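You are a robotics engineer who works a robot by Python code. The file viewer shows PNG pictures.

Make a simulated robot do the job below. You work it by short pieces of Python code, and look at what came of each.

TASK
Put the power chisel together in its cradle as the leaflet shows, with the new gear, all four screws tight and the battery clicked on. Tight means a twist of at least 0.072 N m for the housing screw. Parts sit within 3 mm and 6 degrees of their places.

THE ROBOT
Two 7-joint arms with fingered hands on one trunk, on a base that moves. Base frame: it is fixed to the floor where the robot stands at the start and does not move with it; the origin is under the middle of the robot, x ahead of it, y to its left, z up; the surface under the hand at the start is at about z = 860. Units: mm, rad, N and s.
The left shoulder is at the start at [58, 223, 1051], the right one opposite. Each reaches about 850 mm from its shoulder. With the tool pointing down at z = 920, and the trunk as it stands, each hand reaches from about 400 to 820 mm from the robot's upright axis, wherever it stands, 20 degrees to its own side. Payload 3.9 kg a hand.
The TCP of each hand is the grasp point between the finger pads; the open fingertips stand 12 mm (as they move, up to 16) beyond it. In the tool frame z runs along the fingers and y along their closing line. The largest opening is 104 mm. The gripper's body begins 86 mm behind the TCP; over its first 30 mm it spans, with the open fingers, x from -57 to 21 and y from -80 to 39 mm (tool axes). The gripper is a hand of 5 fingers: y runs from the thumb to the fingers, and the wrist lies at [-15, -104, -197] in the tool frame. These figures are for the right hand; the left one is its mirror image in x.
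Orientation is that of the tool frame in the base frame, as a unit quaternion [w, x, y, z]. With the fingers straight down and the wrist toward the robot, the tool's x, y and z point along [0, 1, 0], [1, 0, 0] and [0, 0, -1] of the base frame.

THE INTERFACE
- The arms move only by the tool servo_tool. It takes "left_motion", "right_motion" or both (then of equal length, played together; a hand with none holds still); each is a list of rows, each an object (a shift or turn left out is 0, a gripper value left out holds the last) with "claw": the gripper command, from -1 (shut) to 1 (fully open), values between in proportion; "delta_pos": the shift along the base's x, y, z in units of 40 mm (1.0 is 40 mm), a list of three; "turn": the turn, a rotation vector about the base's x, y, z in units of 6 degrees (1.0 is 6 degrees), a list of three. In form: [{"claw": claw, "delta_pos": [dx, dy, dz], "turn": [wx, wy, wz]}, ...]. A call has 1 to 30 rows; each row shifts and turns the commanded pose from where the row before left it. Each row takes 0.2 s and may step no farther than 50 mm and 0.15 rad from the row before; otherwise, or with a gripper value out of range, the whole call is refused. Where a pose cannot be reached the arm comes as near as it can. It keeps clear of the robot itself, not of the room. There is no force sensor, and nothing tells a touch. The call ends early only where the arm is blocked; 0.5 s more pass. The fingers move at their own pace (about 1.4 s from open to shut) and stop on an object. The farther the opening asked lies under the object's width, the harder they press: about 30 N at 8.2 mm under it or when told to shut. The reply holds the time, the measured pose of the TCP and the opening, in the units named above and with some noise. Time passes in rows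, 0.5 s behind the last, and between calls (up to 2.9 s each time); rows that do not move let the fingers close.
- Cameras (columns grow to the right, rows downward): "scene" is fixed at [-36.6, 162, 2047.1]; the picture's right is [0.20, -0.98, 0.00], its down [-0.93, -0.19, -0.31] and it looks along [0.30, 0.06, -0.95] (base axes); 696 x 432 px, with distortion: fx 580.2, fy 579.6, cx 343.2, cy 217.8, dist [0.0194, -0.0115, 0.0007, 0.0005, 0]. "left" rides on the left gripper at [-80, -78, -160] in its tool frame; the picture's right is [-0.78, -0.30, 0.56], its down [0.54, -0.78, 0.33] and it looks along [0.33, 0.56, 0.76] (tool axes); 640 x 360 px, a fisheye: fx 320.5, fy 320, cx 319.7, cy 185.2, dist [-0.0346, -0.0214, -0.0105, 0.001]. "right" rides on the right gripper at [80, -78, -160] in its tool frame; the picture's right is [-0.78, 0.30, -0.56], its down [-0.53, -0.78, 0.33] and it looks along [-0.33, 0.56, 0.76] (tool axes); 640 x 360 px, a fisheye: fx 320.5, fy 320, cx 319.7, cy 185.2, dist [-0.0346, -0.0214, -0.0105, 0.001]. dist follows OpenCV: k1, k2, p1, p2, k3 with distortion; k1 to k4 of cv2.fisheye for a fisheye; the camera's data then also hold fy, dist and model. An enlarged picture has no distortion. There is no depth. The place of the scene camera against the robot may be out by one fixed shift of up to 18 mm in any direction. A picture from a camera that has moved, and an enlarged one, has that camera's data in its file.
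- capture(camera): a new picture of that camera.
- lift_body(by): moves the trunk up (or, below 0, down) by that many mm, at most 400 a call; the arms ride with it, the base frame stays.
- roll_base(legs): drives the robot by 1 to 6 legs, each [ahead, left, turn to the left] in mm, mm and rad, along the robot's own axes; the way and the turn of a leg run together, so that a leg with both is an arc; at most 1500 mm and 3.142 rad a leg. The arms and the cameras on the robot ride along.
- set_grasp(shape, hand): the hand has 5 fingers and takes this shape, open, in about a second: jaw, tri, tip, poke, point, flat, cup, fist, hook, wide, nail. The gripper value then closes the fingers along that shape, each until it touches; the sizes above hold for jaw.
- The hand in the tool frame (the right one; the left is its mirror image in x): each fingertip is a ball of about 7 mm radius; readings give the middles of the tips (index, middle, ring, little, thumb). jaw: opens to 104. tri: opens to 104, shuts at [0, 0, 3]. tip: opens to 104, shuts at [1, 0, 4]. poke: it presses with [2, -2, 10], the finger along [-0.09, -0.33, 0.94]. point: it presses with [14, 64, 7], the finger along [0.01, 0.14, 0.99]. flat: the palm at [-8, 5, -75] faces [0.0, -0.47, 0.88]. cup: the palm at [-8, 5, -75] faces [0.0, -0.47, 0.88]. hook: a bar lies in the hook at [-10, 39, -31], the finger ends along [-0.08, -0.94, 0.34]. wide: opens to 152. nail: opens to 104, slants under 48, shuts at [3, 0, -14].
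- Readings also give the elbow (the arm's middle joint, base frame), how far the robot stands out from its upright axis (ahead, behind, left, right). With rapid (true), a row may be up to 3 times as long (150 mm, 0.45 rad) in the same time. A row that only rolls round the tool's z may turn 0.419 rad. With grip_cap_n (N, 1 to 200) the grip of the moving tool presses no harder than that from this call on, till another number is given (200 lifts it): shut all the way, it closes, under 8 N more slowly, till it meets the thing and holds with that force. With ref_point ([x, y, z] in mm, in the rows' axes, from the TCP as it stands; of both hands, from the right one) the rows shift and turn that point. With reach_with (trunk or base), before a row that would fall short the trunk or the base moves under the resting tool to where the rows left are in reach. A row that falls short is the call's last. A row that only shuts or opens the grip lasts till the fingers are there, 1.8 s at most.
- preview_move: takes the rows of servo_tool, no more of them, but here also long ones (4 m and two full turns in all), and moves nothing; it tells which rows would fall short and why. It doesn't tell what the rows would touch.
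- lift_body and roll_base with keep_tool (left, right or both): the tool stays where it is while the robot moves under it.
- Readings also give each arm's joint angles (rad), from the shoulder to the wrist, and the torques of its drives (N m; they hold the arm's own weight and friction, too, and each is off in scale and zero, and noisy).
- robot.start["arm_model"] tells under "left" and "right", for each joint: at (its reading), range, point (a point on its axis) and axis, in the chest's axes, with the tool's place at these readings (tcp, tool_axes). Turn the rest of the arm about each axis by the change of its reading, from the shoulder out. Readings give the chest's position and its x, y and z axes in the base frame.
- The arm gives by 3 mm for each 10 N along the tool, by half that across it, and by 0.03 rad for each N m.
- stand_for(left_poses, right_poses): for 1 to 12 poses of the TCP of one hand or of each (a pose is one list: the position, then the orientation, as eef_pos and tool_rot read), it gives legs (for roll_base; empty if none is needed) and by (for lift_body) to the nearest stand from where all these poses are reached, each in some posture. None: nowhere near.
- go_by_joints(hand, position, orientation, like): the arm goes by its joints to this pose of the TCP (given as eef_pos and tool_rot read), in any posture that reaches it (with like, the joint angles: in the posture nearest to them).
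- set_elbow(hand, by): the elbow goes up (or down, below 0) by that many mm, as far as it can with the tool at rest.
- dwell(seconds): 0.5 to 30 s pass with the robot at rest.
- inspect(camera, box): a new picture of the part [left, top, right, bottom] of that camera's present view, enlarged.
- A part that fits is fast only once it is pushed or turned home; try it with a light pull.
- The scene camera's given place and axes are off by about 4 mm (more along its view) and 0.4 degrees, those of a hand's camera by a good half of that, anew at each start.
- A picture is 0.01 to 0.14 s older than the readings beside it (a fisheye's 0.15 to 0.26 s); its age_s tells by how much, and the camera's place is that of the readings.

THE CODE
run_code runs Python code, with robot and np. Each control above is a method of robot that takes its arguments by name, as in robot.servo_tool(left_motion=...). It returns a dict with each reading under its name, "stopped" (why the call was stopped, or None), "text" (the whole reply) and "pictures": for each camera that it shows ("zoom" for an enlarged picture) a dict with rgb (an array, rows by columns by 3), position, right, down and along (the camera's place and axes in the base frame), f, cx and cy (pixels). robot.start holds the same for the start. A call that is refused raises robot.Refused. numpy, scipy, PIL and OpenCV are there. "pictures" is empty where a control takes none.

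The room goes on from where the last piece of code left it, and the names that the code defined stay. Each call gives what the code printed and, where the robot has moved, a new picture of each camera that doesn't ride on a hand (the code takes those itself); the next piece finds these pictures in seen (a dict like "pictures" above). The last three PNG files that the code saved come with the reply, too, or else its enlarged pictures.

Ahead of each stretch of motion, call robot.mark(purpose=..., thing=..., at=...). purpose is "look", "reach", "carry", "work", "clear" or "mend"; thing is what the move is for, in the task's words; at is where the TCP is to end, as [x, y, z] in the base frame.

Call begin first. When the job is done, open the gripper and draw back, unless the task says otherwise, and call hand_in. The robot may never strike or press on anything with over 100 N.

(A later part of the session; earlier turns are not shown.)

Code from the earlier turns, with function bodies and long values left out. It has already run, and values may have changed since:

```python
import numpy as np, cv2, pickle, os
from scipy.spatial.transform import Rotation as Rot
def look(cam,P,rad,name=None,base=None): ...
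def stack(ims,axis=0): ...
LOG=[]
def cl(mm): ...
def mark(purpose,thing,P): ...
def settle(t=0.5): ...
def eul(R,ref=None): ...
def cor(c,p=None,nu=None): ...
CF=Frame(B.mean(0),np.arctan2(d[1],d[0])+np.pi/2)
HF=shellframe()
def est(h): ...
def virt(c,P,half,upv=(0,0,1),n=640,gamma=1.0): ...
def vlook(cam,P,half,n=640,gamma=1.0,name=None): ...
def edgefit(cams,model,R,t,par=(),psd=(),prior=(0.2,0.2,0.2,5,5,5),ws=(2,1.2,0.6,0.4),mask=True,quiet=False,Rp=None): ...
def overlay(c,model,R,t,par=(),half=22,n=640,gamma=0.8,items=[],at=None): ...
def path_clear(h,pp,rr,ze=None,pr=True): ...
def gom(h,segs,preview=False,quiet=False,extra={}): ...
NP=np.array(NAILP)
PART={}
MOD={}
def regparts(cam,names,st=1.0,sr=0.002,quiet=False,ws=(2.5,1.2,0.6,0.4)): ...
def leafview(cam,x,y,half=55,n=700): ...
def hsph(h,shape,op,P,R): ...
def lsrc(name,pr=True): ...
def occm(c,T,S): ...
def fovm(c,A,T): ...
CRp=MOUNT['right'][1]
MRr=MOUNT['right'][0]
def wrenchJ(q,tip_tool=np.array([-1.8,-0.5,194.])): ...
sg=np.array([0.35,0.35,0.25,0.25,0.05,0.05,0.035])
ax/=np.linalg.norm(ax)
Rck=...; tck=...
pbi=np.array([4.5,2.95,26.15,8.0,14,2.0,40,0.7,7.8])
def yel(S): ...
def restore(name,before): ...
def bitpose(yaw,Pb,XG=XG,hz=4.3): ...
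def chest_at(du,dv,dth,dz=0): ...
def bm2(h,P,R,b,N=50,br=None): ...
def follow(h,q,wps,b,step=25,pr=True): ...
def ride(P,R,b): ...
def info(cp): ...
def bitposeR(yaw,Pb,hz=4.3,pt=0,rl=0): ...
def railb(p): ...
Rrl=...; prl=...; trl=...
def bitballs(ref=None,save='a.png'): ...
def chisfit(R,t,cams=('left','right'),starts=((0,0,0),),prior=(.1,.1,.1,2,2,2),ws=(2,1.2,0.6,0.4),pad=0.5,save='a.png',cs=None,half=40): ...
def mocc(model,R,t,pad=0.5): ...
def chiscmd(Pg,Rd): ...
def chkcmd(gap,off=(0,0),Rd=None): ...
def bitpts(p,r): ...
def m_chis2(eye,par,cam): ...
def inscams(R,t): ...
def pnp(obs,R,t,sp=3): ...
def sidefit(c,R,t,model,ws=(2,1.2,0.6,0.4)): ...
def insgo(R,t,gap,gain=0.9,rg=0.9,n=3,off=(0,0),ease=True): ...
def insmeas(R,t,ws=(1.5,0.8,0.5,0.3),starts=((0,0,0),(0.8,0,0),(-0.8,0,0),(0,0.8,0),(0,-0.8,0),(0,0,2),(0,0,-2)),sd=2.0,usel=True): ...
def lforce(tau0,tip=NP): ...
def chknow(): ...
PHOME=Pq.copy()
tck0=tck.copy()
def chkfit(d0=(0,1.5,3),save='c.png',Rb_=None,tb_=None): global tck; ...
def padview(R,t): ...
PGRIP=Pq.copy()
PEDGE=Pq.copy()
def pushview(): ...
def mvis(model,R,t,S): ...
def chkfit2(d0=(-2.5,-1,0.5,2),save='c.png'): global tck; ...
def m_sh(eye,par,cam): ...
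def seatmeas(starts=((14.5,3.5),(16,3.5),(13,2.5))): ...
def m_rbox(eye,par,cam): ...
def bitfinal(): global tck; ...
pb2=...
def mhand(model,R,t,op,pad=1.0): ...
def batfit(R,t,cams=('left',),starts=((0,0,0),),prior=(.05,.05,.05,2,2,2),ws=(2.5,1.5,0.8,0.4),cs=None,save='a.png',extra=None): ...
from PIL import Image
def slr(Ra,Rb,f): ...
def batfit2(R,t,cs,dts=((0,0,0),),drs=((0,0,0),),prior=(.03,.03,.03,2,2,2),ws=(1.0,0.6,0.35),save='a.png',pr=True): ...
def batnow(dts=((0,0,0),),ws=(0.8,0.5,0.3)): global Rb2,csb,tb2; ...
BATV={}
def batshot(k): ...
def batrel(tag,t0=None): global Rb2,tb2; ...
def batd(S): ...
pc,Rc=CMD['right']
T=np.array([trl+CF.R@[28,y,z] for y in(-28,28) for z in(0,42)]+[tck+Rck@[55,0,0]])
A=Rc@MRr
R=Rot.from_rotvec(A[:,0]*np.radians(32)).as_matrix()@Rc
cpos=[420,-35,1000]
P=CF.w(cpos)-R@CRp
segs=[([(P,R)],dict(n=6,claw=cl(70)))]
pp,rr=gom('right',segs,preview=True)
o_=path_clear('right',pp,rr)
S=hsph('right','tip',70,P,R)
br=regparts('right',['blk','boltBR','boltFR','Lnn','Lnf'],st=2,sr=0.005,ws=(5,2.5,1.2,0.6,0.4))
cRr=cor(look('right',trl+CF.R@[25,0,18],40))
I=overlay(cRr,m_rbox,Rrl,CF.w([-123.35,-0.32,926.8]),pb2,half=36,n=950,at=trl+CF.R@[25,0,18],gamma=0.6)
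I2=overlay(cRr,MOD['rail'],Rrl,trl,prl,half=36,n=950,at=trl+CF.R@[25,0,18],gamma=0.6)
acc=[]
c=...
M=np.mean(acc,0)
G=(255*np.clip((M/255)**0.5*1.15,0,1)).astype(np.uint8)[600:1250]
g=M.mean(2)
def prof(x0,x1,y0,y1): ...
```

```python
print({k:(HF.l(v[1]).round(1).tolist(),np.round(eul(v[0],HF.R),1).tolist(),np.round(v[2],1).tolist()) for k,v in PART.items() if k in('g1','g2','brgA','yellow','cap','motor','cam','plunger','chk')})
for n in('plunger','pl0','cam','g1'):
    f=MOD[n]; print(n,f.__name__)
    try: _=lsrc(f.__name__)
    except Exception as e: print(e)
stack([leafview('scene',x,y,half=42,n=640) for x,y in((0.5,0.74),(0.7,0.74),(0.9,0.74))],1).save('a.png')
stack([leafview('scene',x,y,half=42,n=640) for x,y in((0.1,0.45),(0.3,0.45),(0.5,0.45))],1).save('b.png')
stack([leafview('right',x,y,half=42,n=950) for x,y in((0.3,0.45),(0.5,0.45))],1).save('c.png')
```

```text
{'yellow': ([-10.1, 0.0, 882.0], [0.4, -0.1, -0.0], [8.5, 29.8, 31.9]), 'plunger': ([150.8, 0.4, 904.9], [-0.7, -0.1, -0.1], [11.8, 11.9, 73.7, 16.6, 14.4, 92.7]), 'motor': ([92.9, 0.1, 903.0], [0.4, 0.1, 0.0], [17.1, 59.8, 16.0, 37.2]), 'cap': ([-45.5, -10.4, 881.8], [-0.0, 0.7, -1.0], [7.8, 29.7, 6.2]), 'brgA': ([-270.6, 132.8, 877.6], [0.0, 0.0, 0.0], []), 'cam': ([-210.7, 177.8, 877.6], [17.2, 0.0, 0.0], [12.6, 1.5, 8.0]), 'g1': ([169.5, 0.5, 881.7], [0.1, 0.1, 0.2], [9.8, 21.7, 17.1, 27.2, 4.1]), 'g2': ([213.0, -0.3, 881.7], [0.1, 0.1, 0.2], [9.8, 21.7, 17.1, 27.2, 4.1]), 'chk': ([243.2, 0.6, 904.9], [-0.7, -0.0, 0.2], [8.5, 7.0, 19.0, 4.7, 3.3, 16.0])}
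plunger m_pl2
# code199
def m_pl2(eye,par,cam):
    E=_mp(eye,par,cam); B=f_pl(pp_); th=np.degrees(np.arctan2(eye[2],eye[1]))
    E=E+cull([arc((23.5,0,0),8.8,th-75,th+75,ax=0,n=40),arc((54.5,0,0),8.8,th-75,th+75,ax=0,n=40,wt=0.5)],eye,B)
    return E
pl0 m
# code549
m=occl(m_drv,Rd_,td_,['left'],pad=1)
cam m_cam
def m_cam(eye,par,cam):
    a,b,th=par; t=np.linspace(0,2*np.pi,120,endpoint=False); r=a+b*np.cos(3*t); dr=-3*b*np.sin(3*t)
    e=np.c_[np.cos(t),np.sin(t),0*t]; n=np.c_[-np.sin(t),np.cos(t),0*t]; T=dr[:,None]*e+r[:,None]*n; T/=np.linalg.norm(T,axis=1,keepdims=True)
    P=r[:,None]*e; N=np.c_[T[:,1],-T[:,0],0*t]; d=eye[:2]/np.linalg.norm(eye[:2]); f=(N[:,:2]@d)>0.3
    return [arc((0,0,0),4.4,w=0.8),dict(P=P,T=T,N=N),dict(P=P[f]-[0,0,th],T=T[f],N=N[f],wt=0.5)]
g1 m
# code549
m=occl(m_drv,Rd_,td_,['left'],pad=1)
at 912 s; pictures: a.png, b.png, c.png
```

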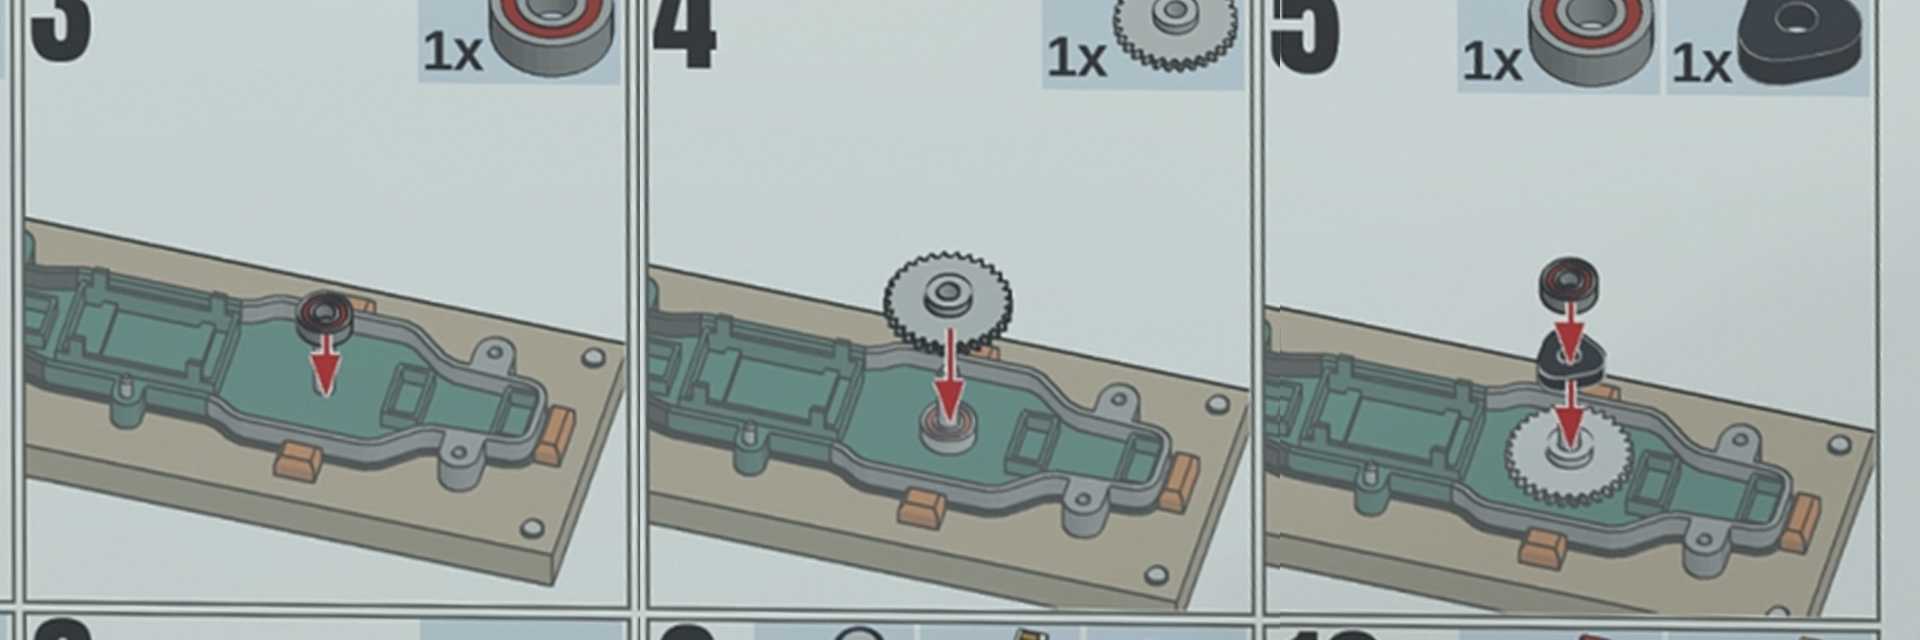

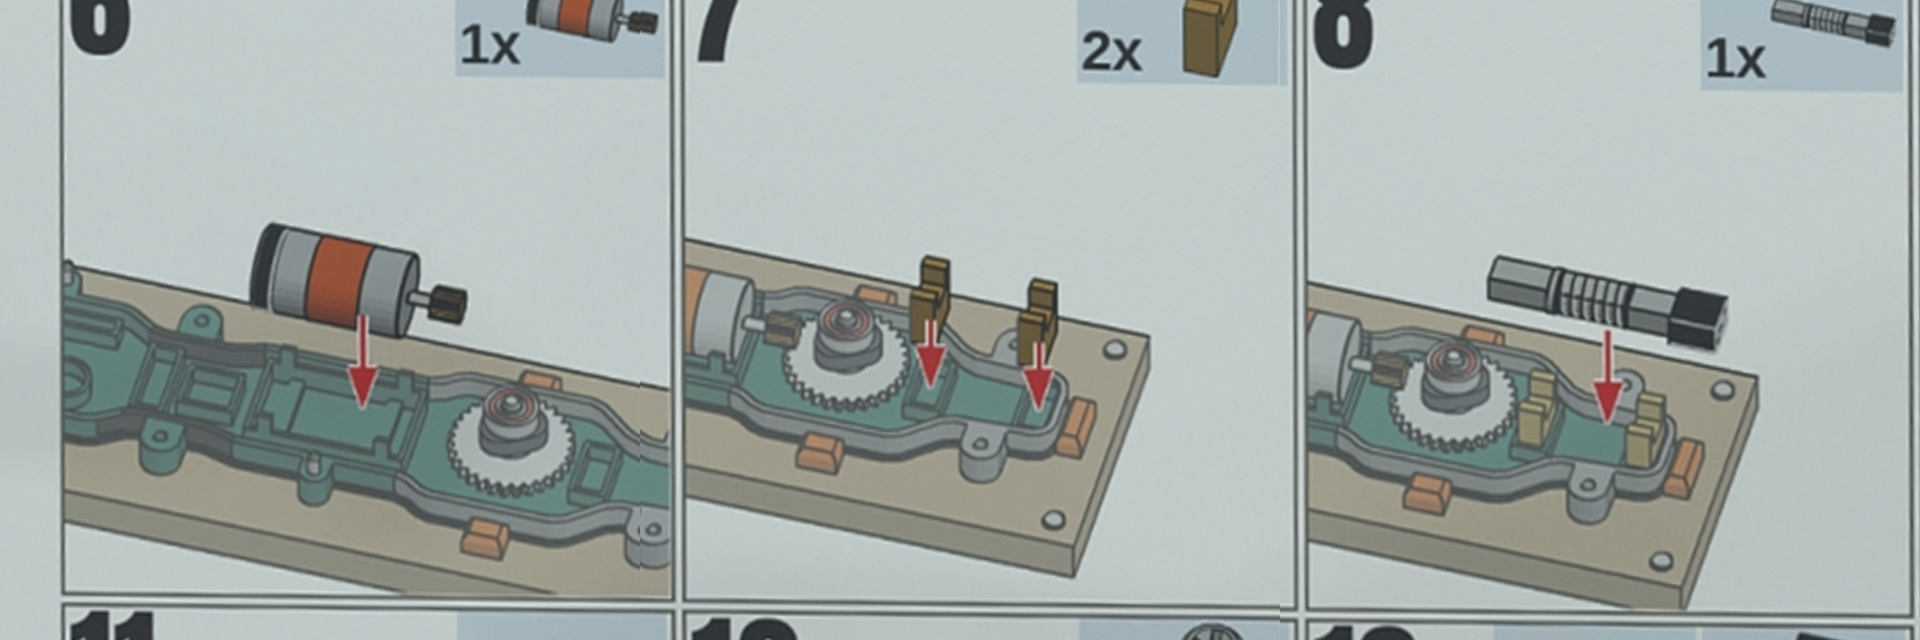

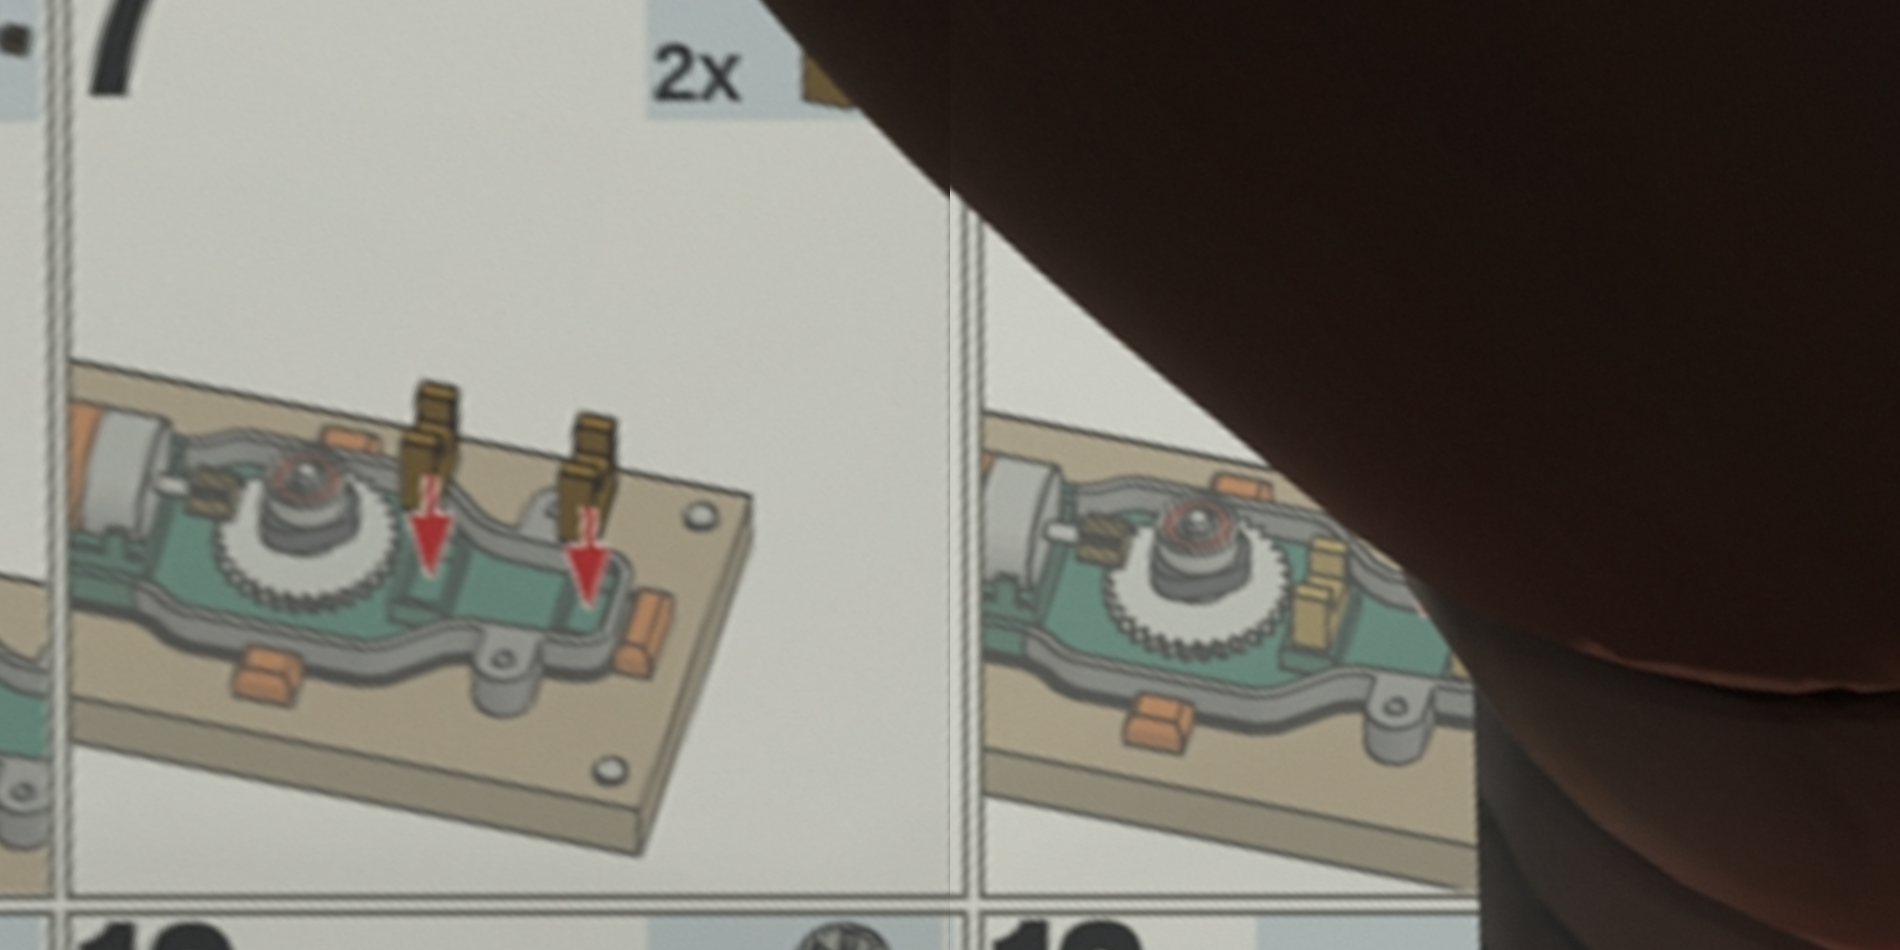

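```python
_=lsrc('wrenchJ'); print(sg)
t0_=np.array([14.0,-0.25,5.27,1.38,-0.7,-0.28,-0.05])
for i,L_ in enumerate(LOG):
    p=CF.l(np.array(L_['left_eef_pos']))
    if 190<p[0]<250 and abs(p[1])<20 and p[2]<935 and L_['time']>800:
        Jm=wrenchJ(np.array(L_['left_joint angles']),tip_tool=np.array(NP,float))[:,:3]; F=-(np.linalg.pinv(Jm/sg[:,None])@((np.array(L_['left_joint torques'])-t0_)/sg))
        ft=np.array(L_['left_fingertips']) if not isinstance(L_['left_fingertips'],dict) else np.array(list(L_['left_fingertips'].values()))
        print(i,round(L_['time'],1),p.round(1),'F',F.round(1),'open',L_['left_opening'],'idx',ft[0],'th',ft[-1])
print(CF.l(PGRIP),CF.l(PHOME),CF.l(PEDGE))
```

```text
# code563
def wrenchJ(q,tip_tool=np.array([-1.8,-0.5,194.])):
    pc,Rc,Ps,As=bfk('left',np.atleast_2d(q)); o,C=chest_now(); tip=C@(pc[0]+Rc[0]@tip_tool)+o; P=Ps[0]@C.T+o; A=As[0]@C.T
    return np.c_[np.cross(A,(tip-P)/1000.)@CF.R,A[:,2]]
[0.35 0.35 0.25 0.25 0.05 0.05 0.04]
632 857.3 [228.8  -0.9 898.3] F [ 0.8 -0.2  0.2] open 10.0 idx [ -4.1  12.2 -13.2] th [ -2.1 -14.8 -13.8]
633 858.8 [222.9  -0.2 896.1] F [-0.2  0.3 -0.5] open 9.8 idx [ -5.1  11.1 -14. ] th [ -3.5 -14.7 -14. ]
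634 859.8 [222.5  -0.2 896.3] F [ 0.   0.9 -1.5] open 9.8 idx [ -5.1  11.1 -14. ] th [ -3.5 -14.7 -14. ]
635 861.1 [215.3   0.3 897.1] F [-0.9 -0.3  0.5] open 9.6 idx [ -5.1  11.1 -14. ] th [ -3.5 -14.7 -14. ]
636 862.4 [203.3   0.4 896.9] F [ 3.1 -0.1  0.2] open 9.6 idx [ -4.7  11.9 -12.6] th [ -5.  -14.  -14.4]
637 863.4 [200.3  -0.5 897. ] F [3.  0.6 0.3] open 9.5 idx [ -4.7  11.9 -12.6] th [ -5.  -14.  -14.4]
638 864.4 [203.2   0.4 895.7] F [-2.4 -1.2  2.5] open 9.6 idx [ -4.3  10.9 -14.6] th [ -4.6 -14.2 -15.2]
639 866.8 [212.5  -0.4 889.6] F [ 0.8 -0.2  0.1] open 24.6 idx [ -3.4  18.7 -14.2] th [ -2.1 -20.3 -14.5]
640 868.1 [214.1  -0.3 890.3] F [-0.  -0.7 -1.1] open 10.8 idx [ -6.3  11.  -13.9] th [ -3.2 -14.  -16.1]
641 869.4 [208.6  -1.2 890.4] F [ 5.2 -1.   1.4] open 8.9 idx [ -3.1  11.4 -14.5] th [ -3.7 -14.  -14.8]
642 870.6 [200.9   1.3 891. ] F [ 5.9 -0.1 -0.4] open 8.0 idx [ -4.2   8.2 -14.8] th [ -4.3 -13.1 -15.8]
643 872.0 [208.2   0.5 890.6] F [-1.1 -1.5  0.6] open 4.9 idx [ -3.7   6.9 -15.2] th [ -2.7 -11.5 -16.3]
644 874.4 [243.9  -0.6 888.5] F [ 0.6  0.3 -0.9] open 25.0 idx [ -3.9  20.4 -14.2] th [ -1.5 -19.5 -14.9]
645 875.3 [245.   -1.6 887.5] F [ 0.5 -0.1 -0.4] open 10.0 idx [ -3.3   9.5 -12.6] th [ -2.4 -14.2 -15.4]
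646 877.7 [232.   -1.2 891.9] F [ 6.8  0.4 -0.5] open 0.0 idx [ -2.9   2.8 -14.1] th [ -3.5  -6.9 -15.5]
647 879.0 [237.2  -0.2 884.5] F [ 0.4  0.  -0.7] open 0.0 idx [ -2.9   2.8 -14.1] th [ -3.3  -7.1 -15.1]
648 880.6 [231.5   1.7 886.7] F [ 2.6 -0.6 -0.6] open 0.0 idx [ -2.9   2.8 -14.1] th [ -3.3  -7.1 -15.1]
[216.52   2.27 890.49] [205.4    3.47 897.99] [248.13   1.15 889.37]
at 912 s; pictures: none, as the robot has not moved
```

```python
def sview(c): return virt(c,trl+CF.R@[22,0,15],30,n=900,gamma=0.6,upv=CF.R[:,1])['rgb'].astype(np.float32).mean(2)
IM={'9N':sview(BATV['9N'][1]),'20N':sview(BATV['20N'][1]),'pull':sview(BATV['pull'][1]),'pull2':sview(BATV['pull2'][1]),'now':sview(cor(look('scene',trl+CF.R@[22,0,15],34)))}
Image.fromarray(np.clip(np.concatenate([IM['9N'],IM['now']],1),0,255).astype(np.uint8)).save('a.png')
def edgepos(g,x0,x1,y0,y1,ax):
    p=g[y0:y1,x0:x1].mean(ax); d=np.abs(np.diff(cv2.GaussianBlur(p[:,None],(1,0),sigmaX=0,sigmaY=1.5)[:,0])); i=d.argmax(); s=slice(max(0,i-5),i+6); w=np.maximum(d[s]-0.3*d[i],0); return ((np.arange(len(d))[s]*w).sum()/w.sum()+(x0 if ax==0 else y0))/15.
for k,g in IM.items():
    print(k,'right edge far %.2f near %.2f'%(edgepos(g,545,600,220,280,0),edgepos(g,545,600,620,700,0)),'top edge %.2f'%edgepos(g,380,450,5,60,1))
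```

```text
9N right edge far 37.76 near 37.69 top edge 2.08
20N right edge far 37.77 near 37.70 top edge 2.08
pull right edge far 37.78 near 37.74 top edge 2.16
pull2 right edge far 37.77 near 37.77 top edge 2.22
now right edge far 37.72 near 37.70 top edge 2.46
at 912 s; pictures: a.png
```

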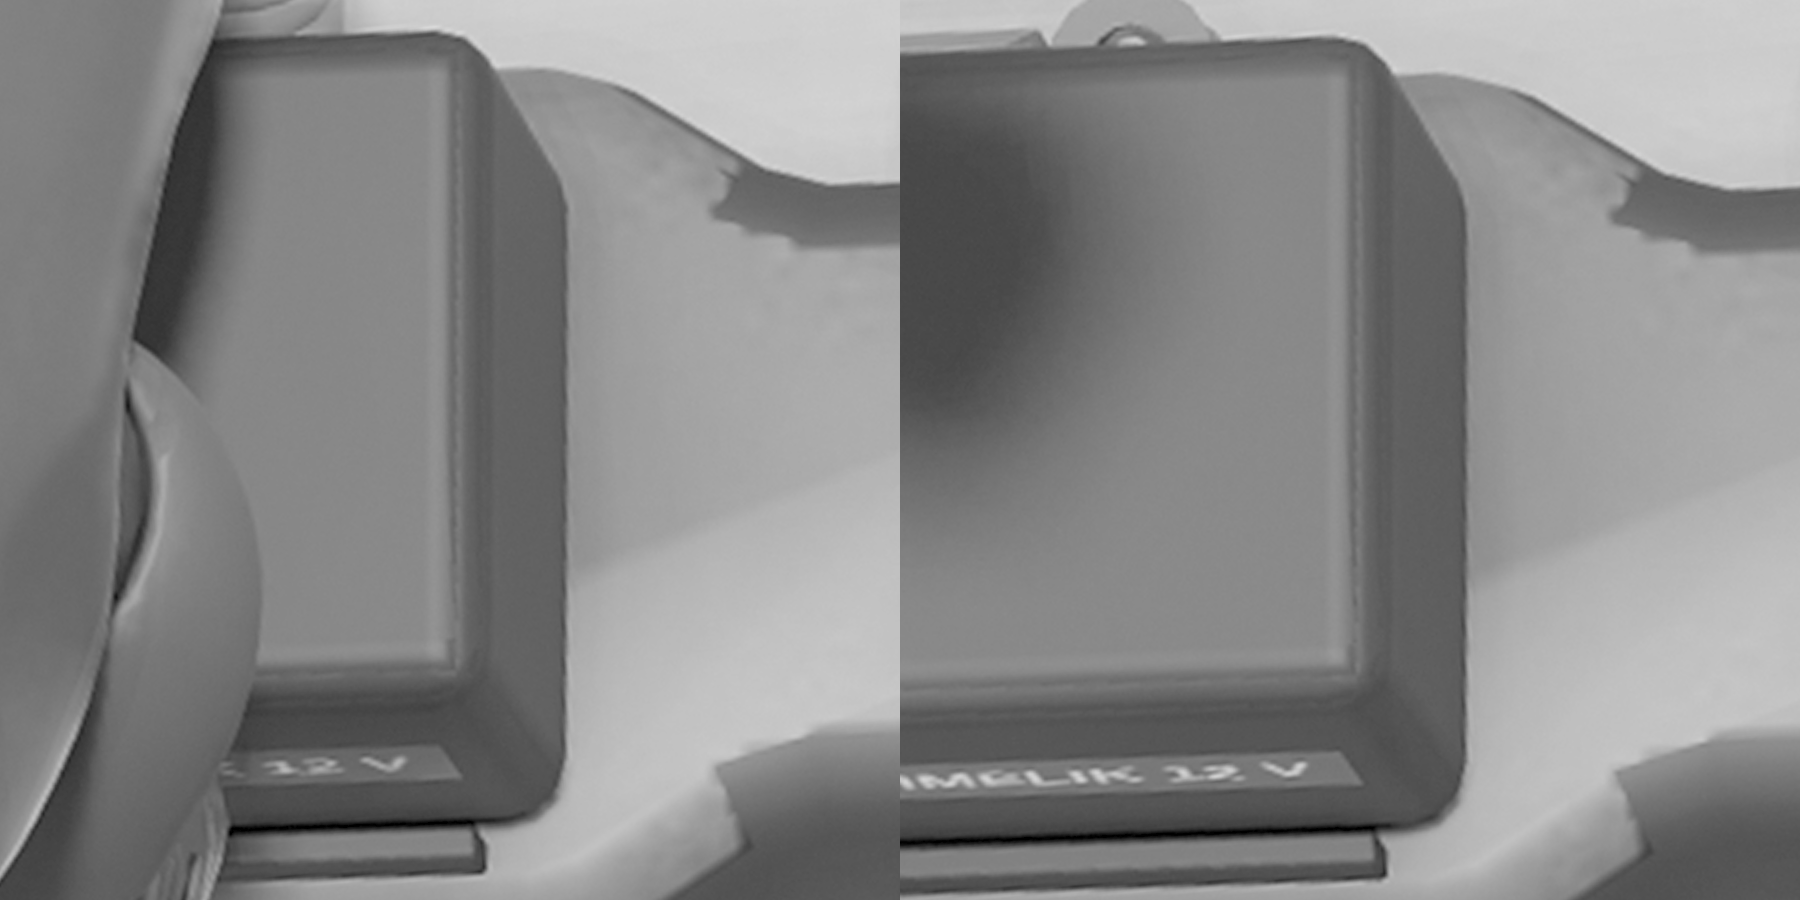

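```python
print({k:CF.l(PART[k][1]).round(1) for k in('boltFL','boltBL','boltFR','boltBR')},'chuck face',CF.l(tck0),'bit par',pbi)
LVs=[np.asarray(leafview('scene',0.893,0.165,half=42,n=1680),float) for i in range(4)]
LV=np.mean(LVs,0)
Image.fromarray(LV[560:1260].astype(np.uint8)).save('a.png')
Image.fromarray(LV[760:1060,1180:1640].astype(np.uint8)).resize((1840,1200),Image.BICUBIC).save('b.png')
```

```text
{'boltFL': array([-166.8,  -47.1,  879.2]), 'boltBL': array([-166.8,   47.1,  879.3]), 'boltFR': array([166.8, -47.1, 879.3]), 'boltBR': array([166.8,  47.1, 879.2])} chuck face [177.9   -0.37 904.89] bit par [ 4.5   2.95 26.15  8.   14.    2.   40.    0.7   7.8 ]
at 912 s; pictures: a.png, b.png
```

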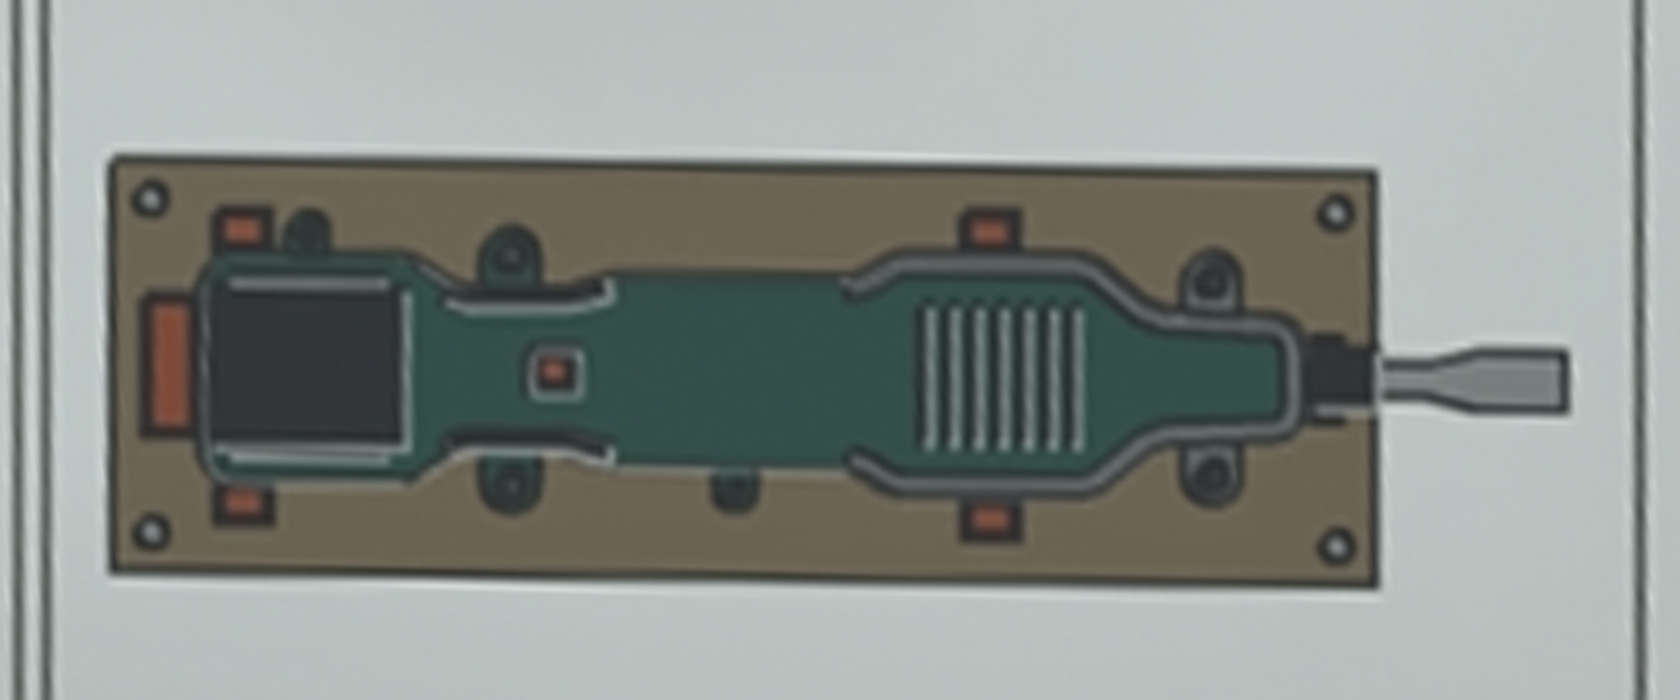

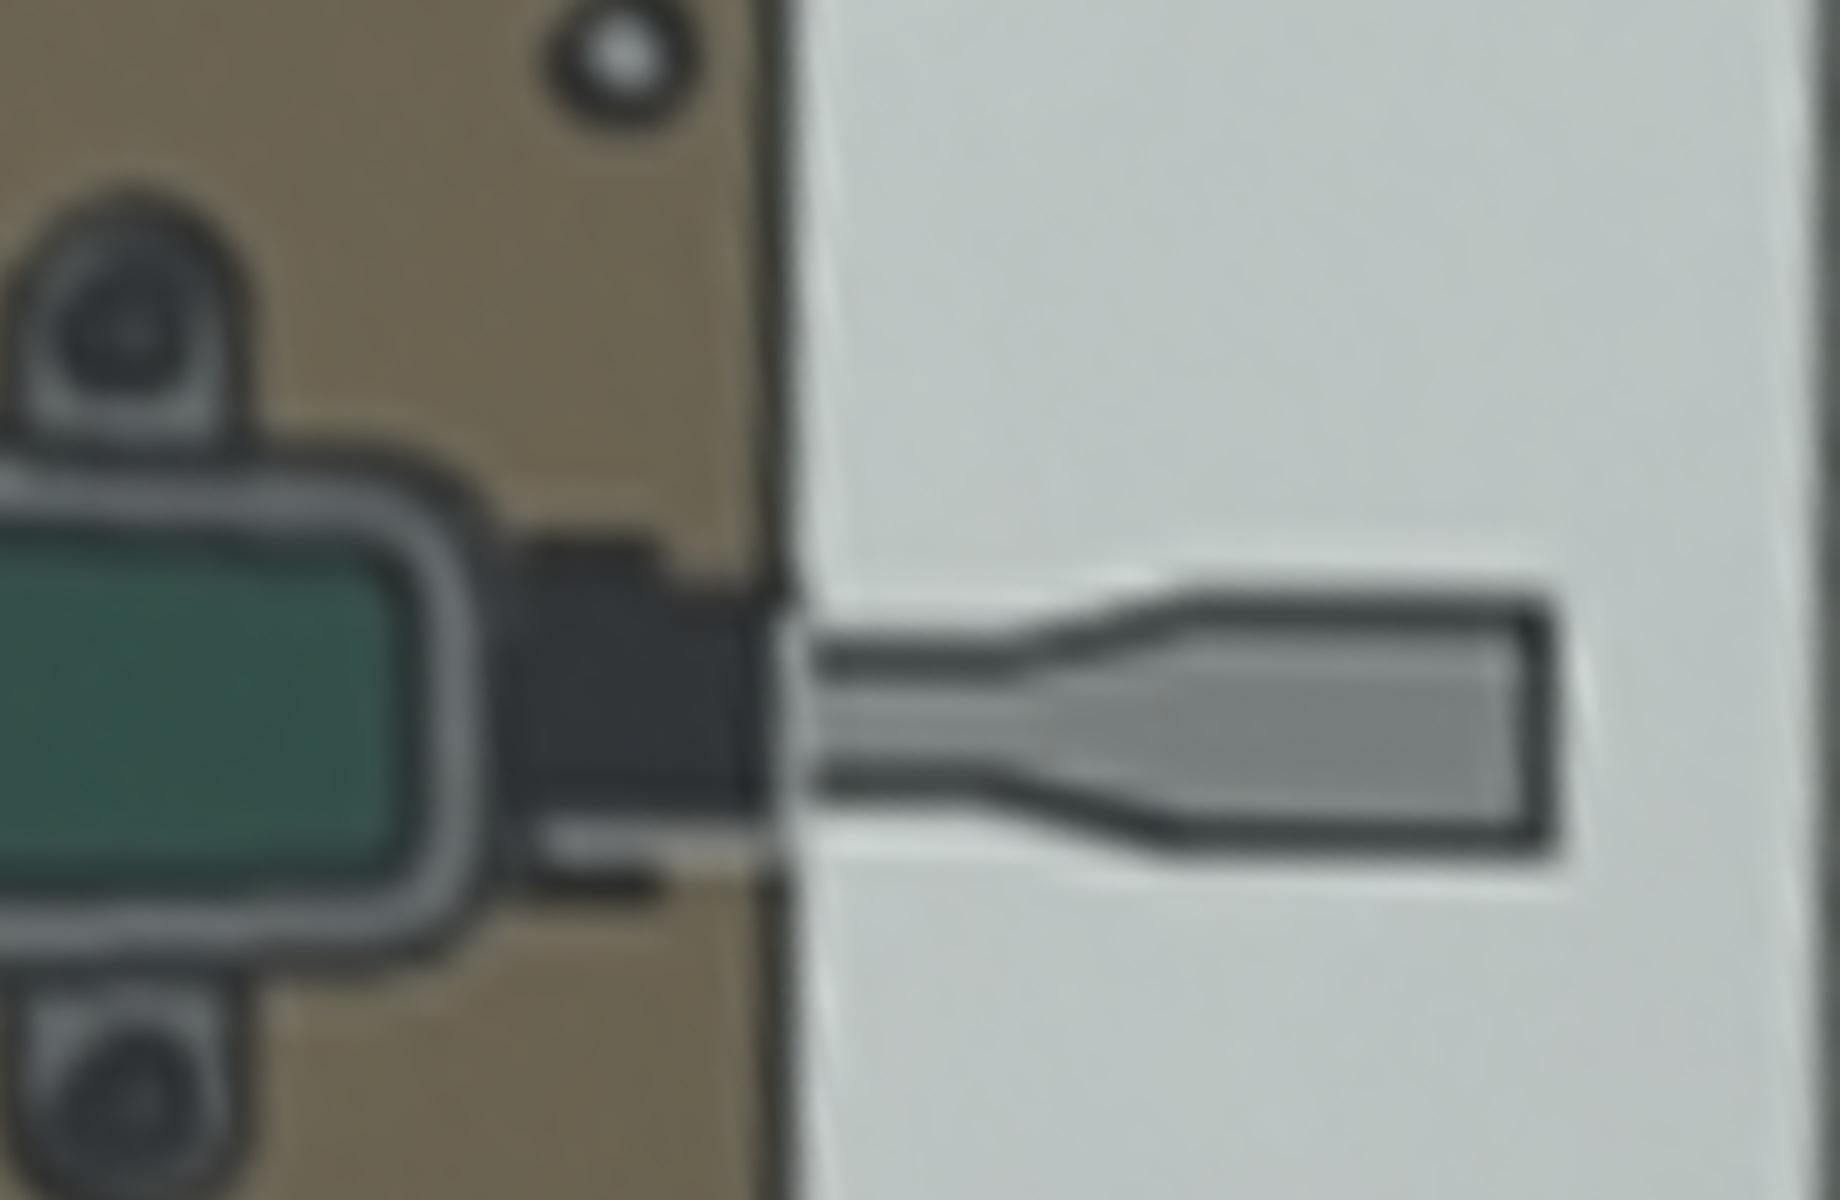

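```python
r=robot.capture(camera='scene'); Image.fromarray(r['pictures']['scene']['rgb']).resize((1392,864),Image.LANCZOS).save('c.png')
_=bitfinal()
ims=[Image.fromarray(vlook('right',CF.w([100,0,900]),70,n=950,gamma=0.7)['rgb']),Image.fromarray(vlook('left',CF.w([-70,0,905]),70,n=950,gamma=0.7)['rgb'])]
stack(ims,1).save('b.png')
for k in('Lhn','Lhf','Lnn','Lnf'):
    R,t,p=PART[k]; cs=[cor(look(c,t,16)) for c in (('scene','left') if k[1]=='h' else ('scene','right'))]
    R2,t2,_=edgefit(cs,MOD[k],R,t,p,psd=[1e-3]*len(p),prior=(1e-3,1e-3,1e-3,1,1,1),ws=(1.2,0.6,0.4),quiet=True); print(k,(CF.R.T@(t2-t)).round(2))
SL_=hsph('left','tri',70,*est('left')); SR_=hsph('right','tip',70,*est('right'))
print('left to battery',round(batd(SL_)),'right to bit',round(float((np.linalg.norm(SR_[:,:3]-(tck+Rck@[53,0,-2]),axis=1)-SR_[:,3]).min())))
```

```text
right true [279.66 101.57 996.17] yaw 99.50 true-cmd [0.69 1.74 0.33] blk 255/260 boltBR 47/50 boltFR 50/50 Lnn 69/116 Lnf 54/118 rail 126/227
plunger from its place [-0.86  0.5   0.09] | shank end in chuck [-15.65   0.12   1.04] ypr [-1.62  3.14 -0.91] edge [229.45  -2.29 902.3 ]
Lhn [ 0.26  1.05 -0.48]
Lhf [0.21 0.63 0.75]
Lnn [-0.41  0.38 -0.23]
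Lnf [-0.17  0.47 -0.02]
left to battery 57 right to bit 138
at 912 s; pictures: c.png, a.png, b.png
```

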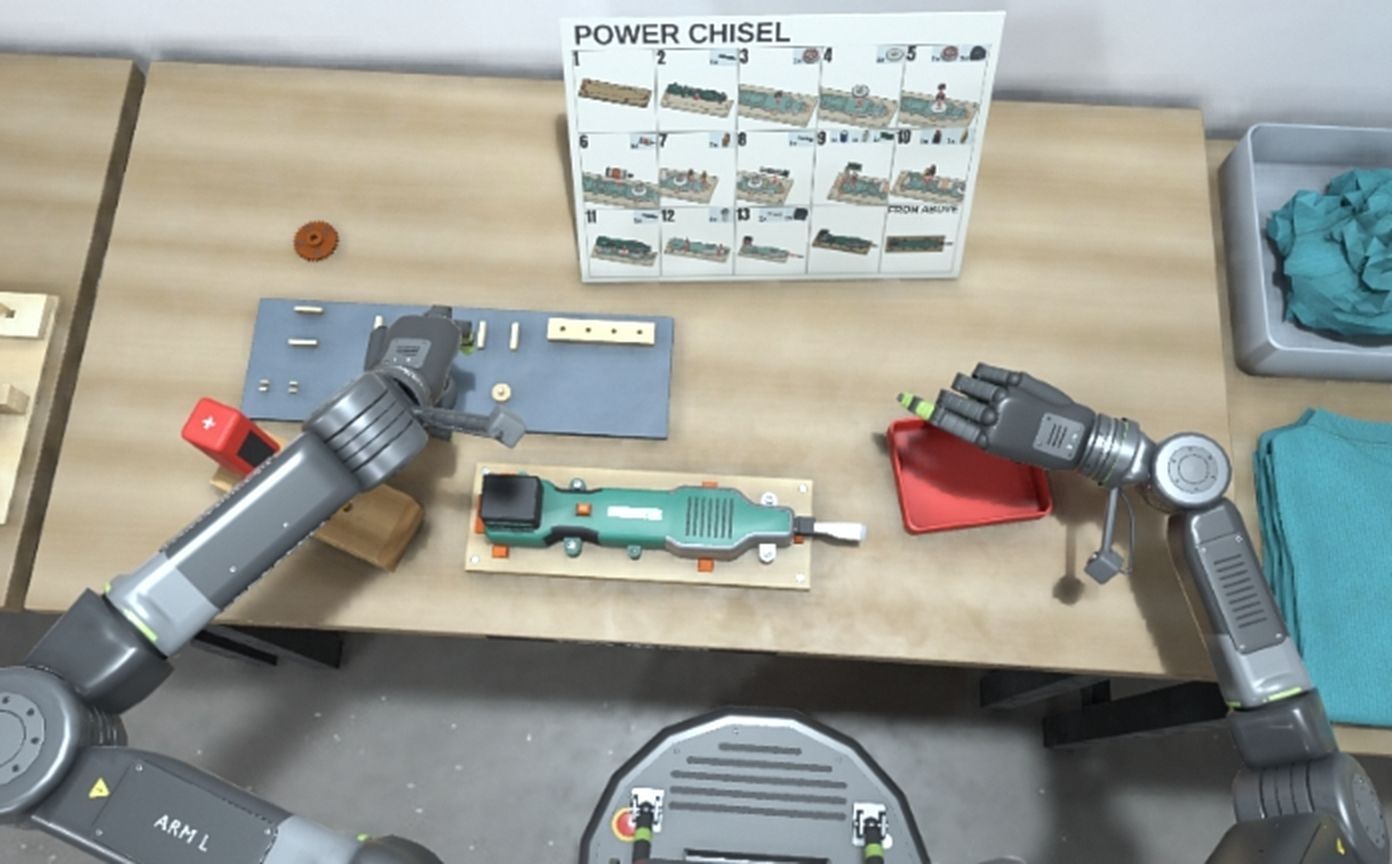

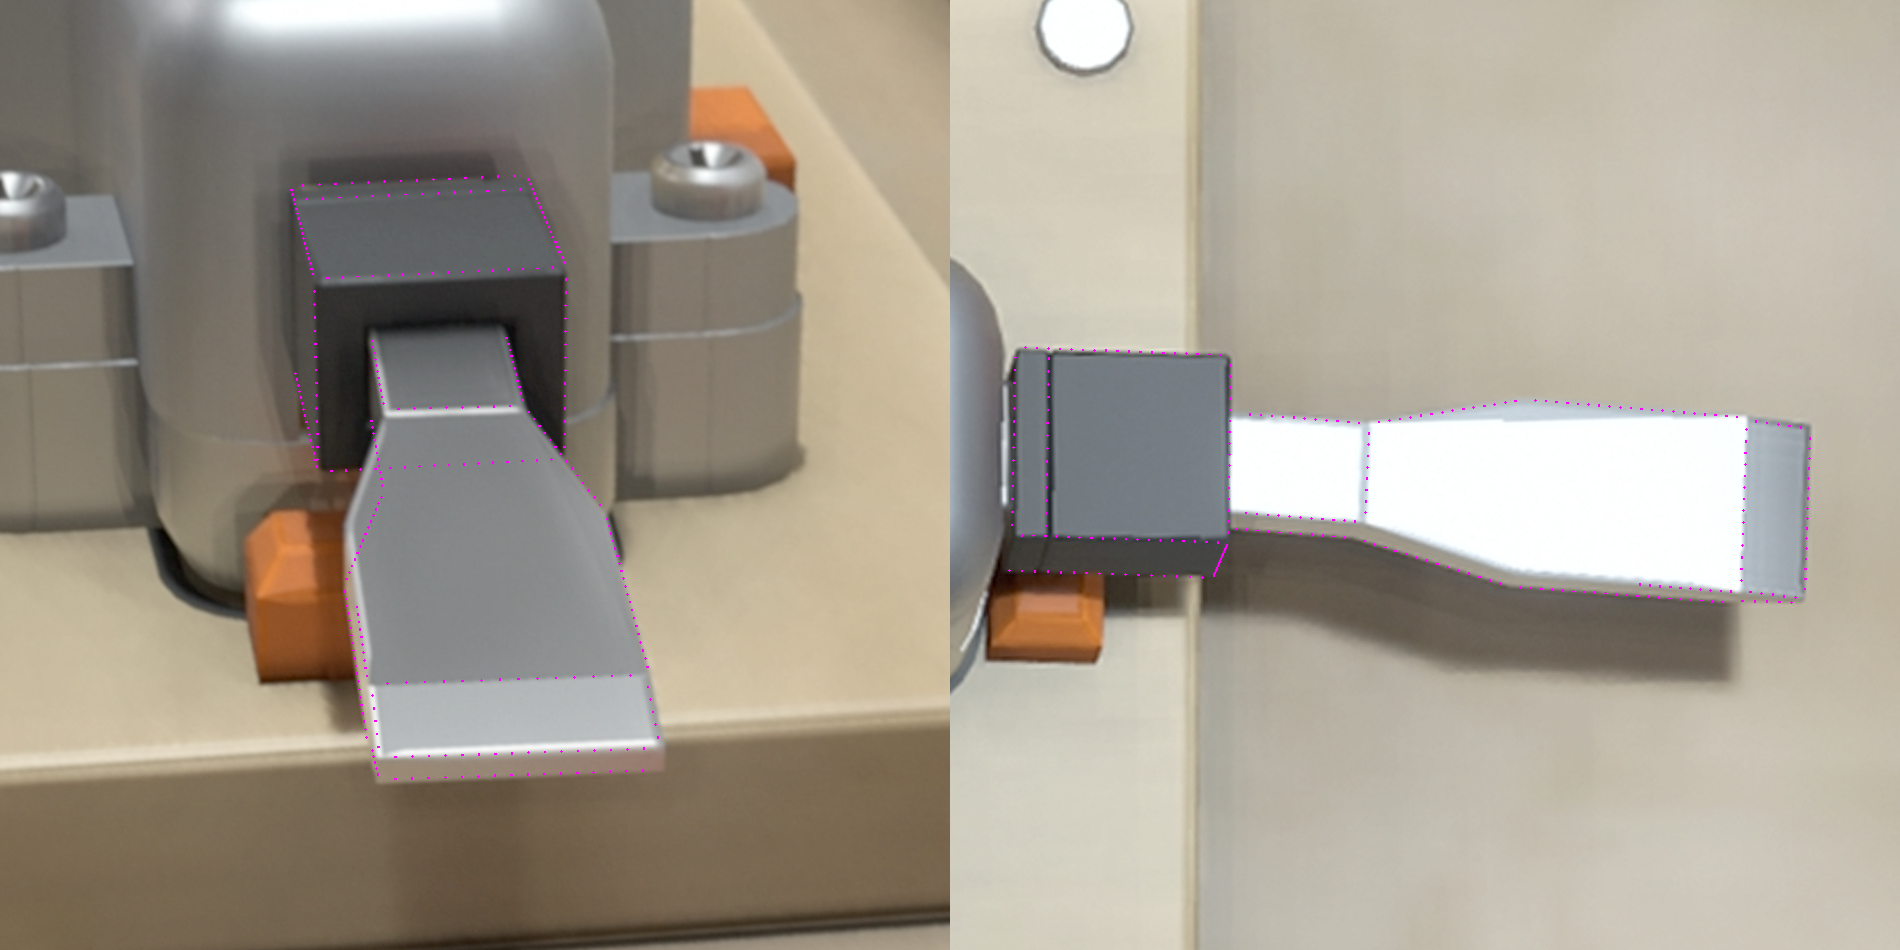

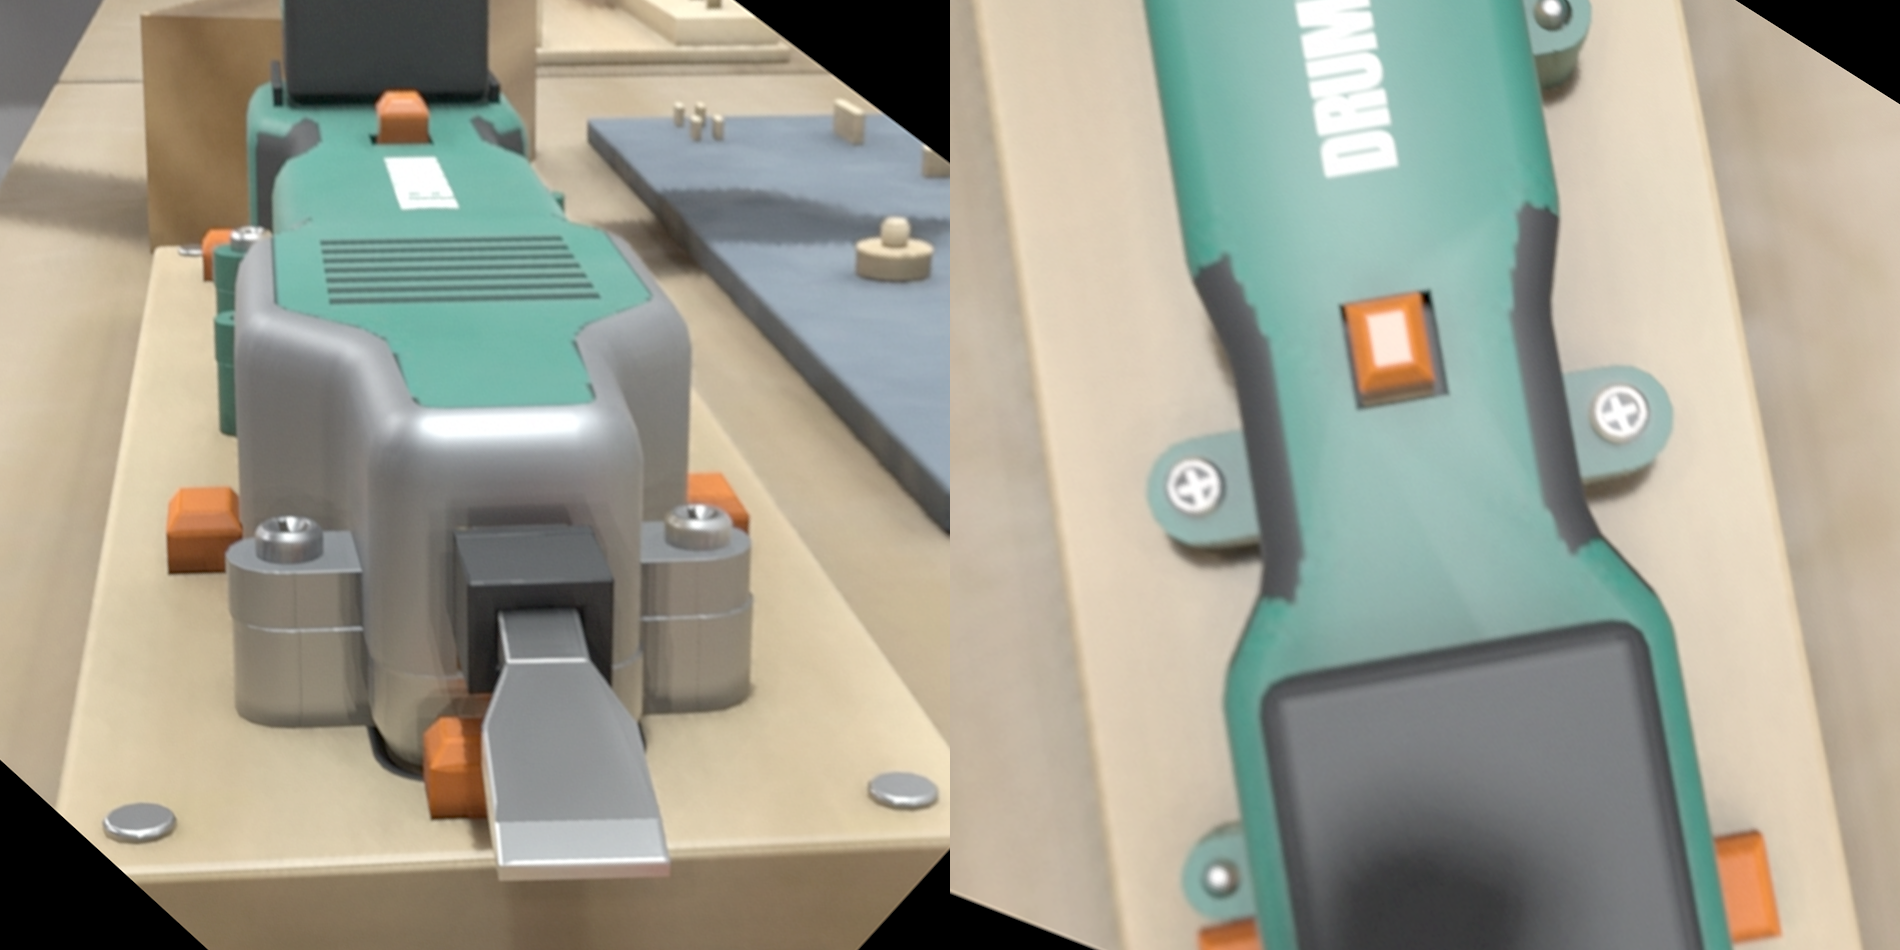

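Request:
hand_in()

```text
Handed in.
```

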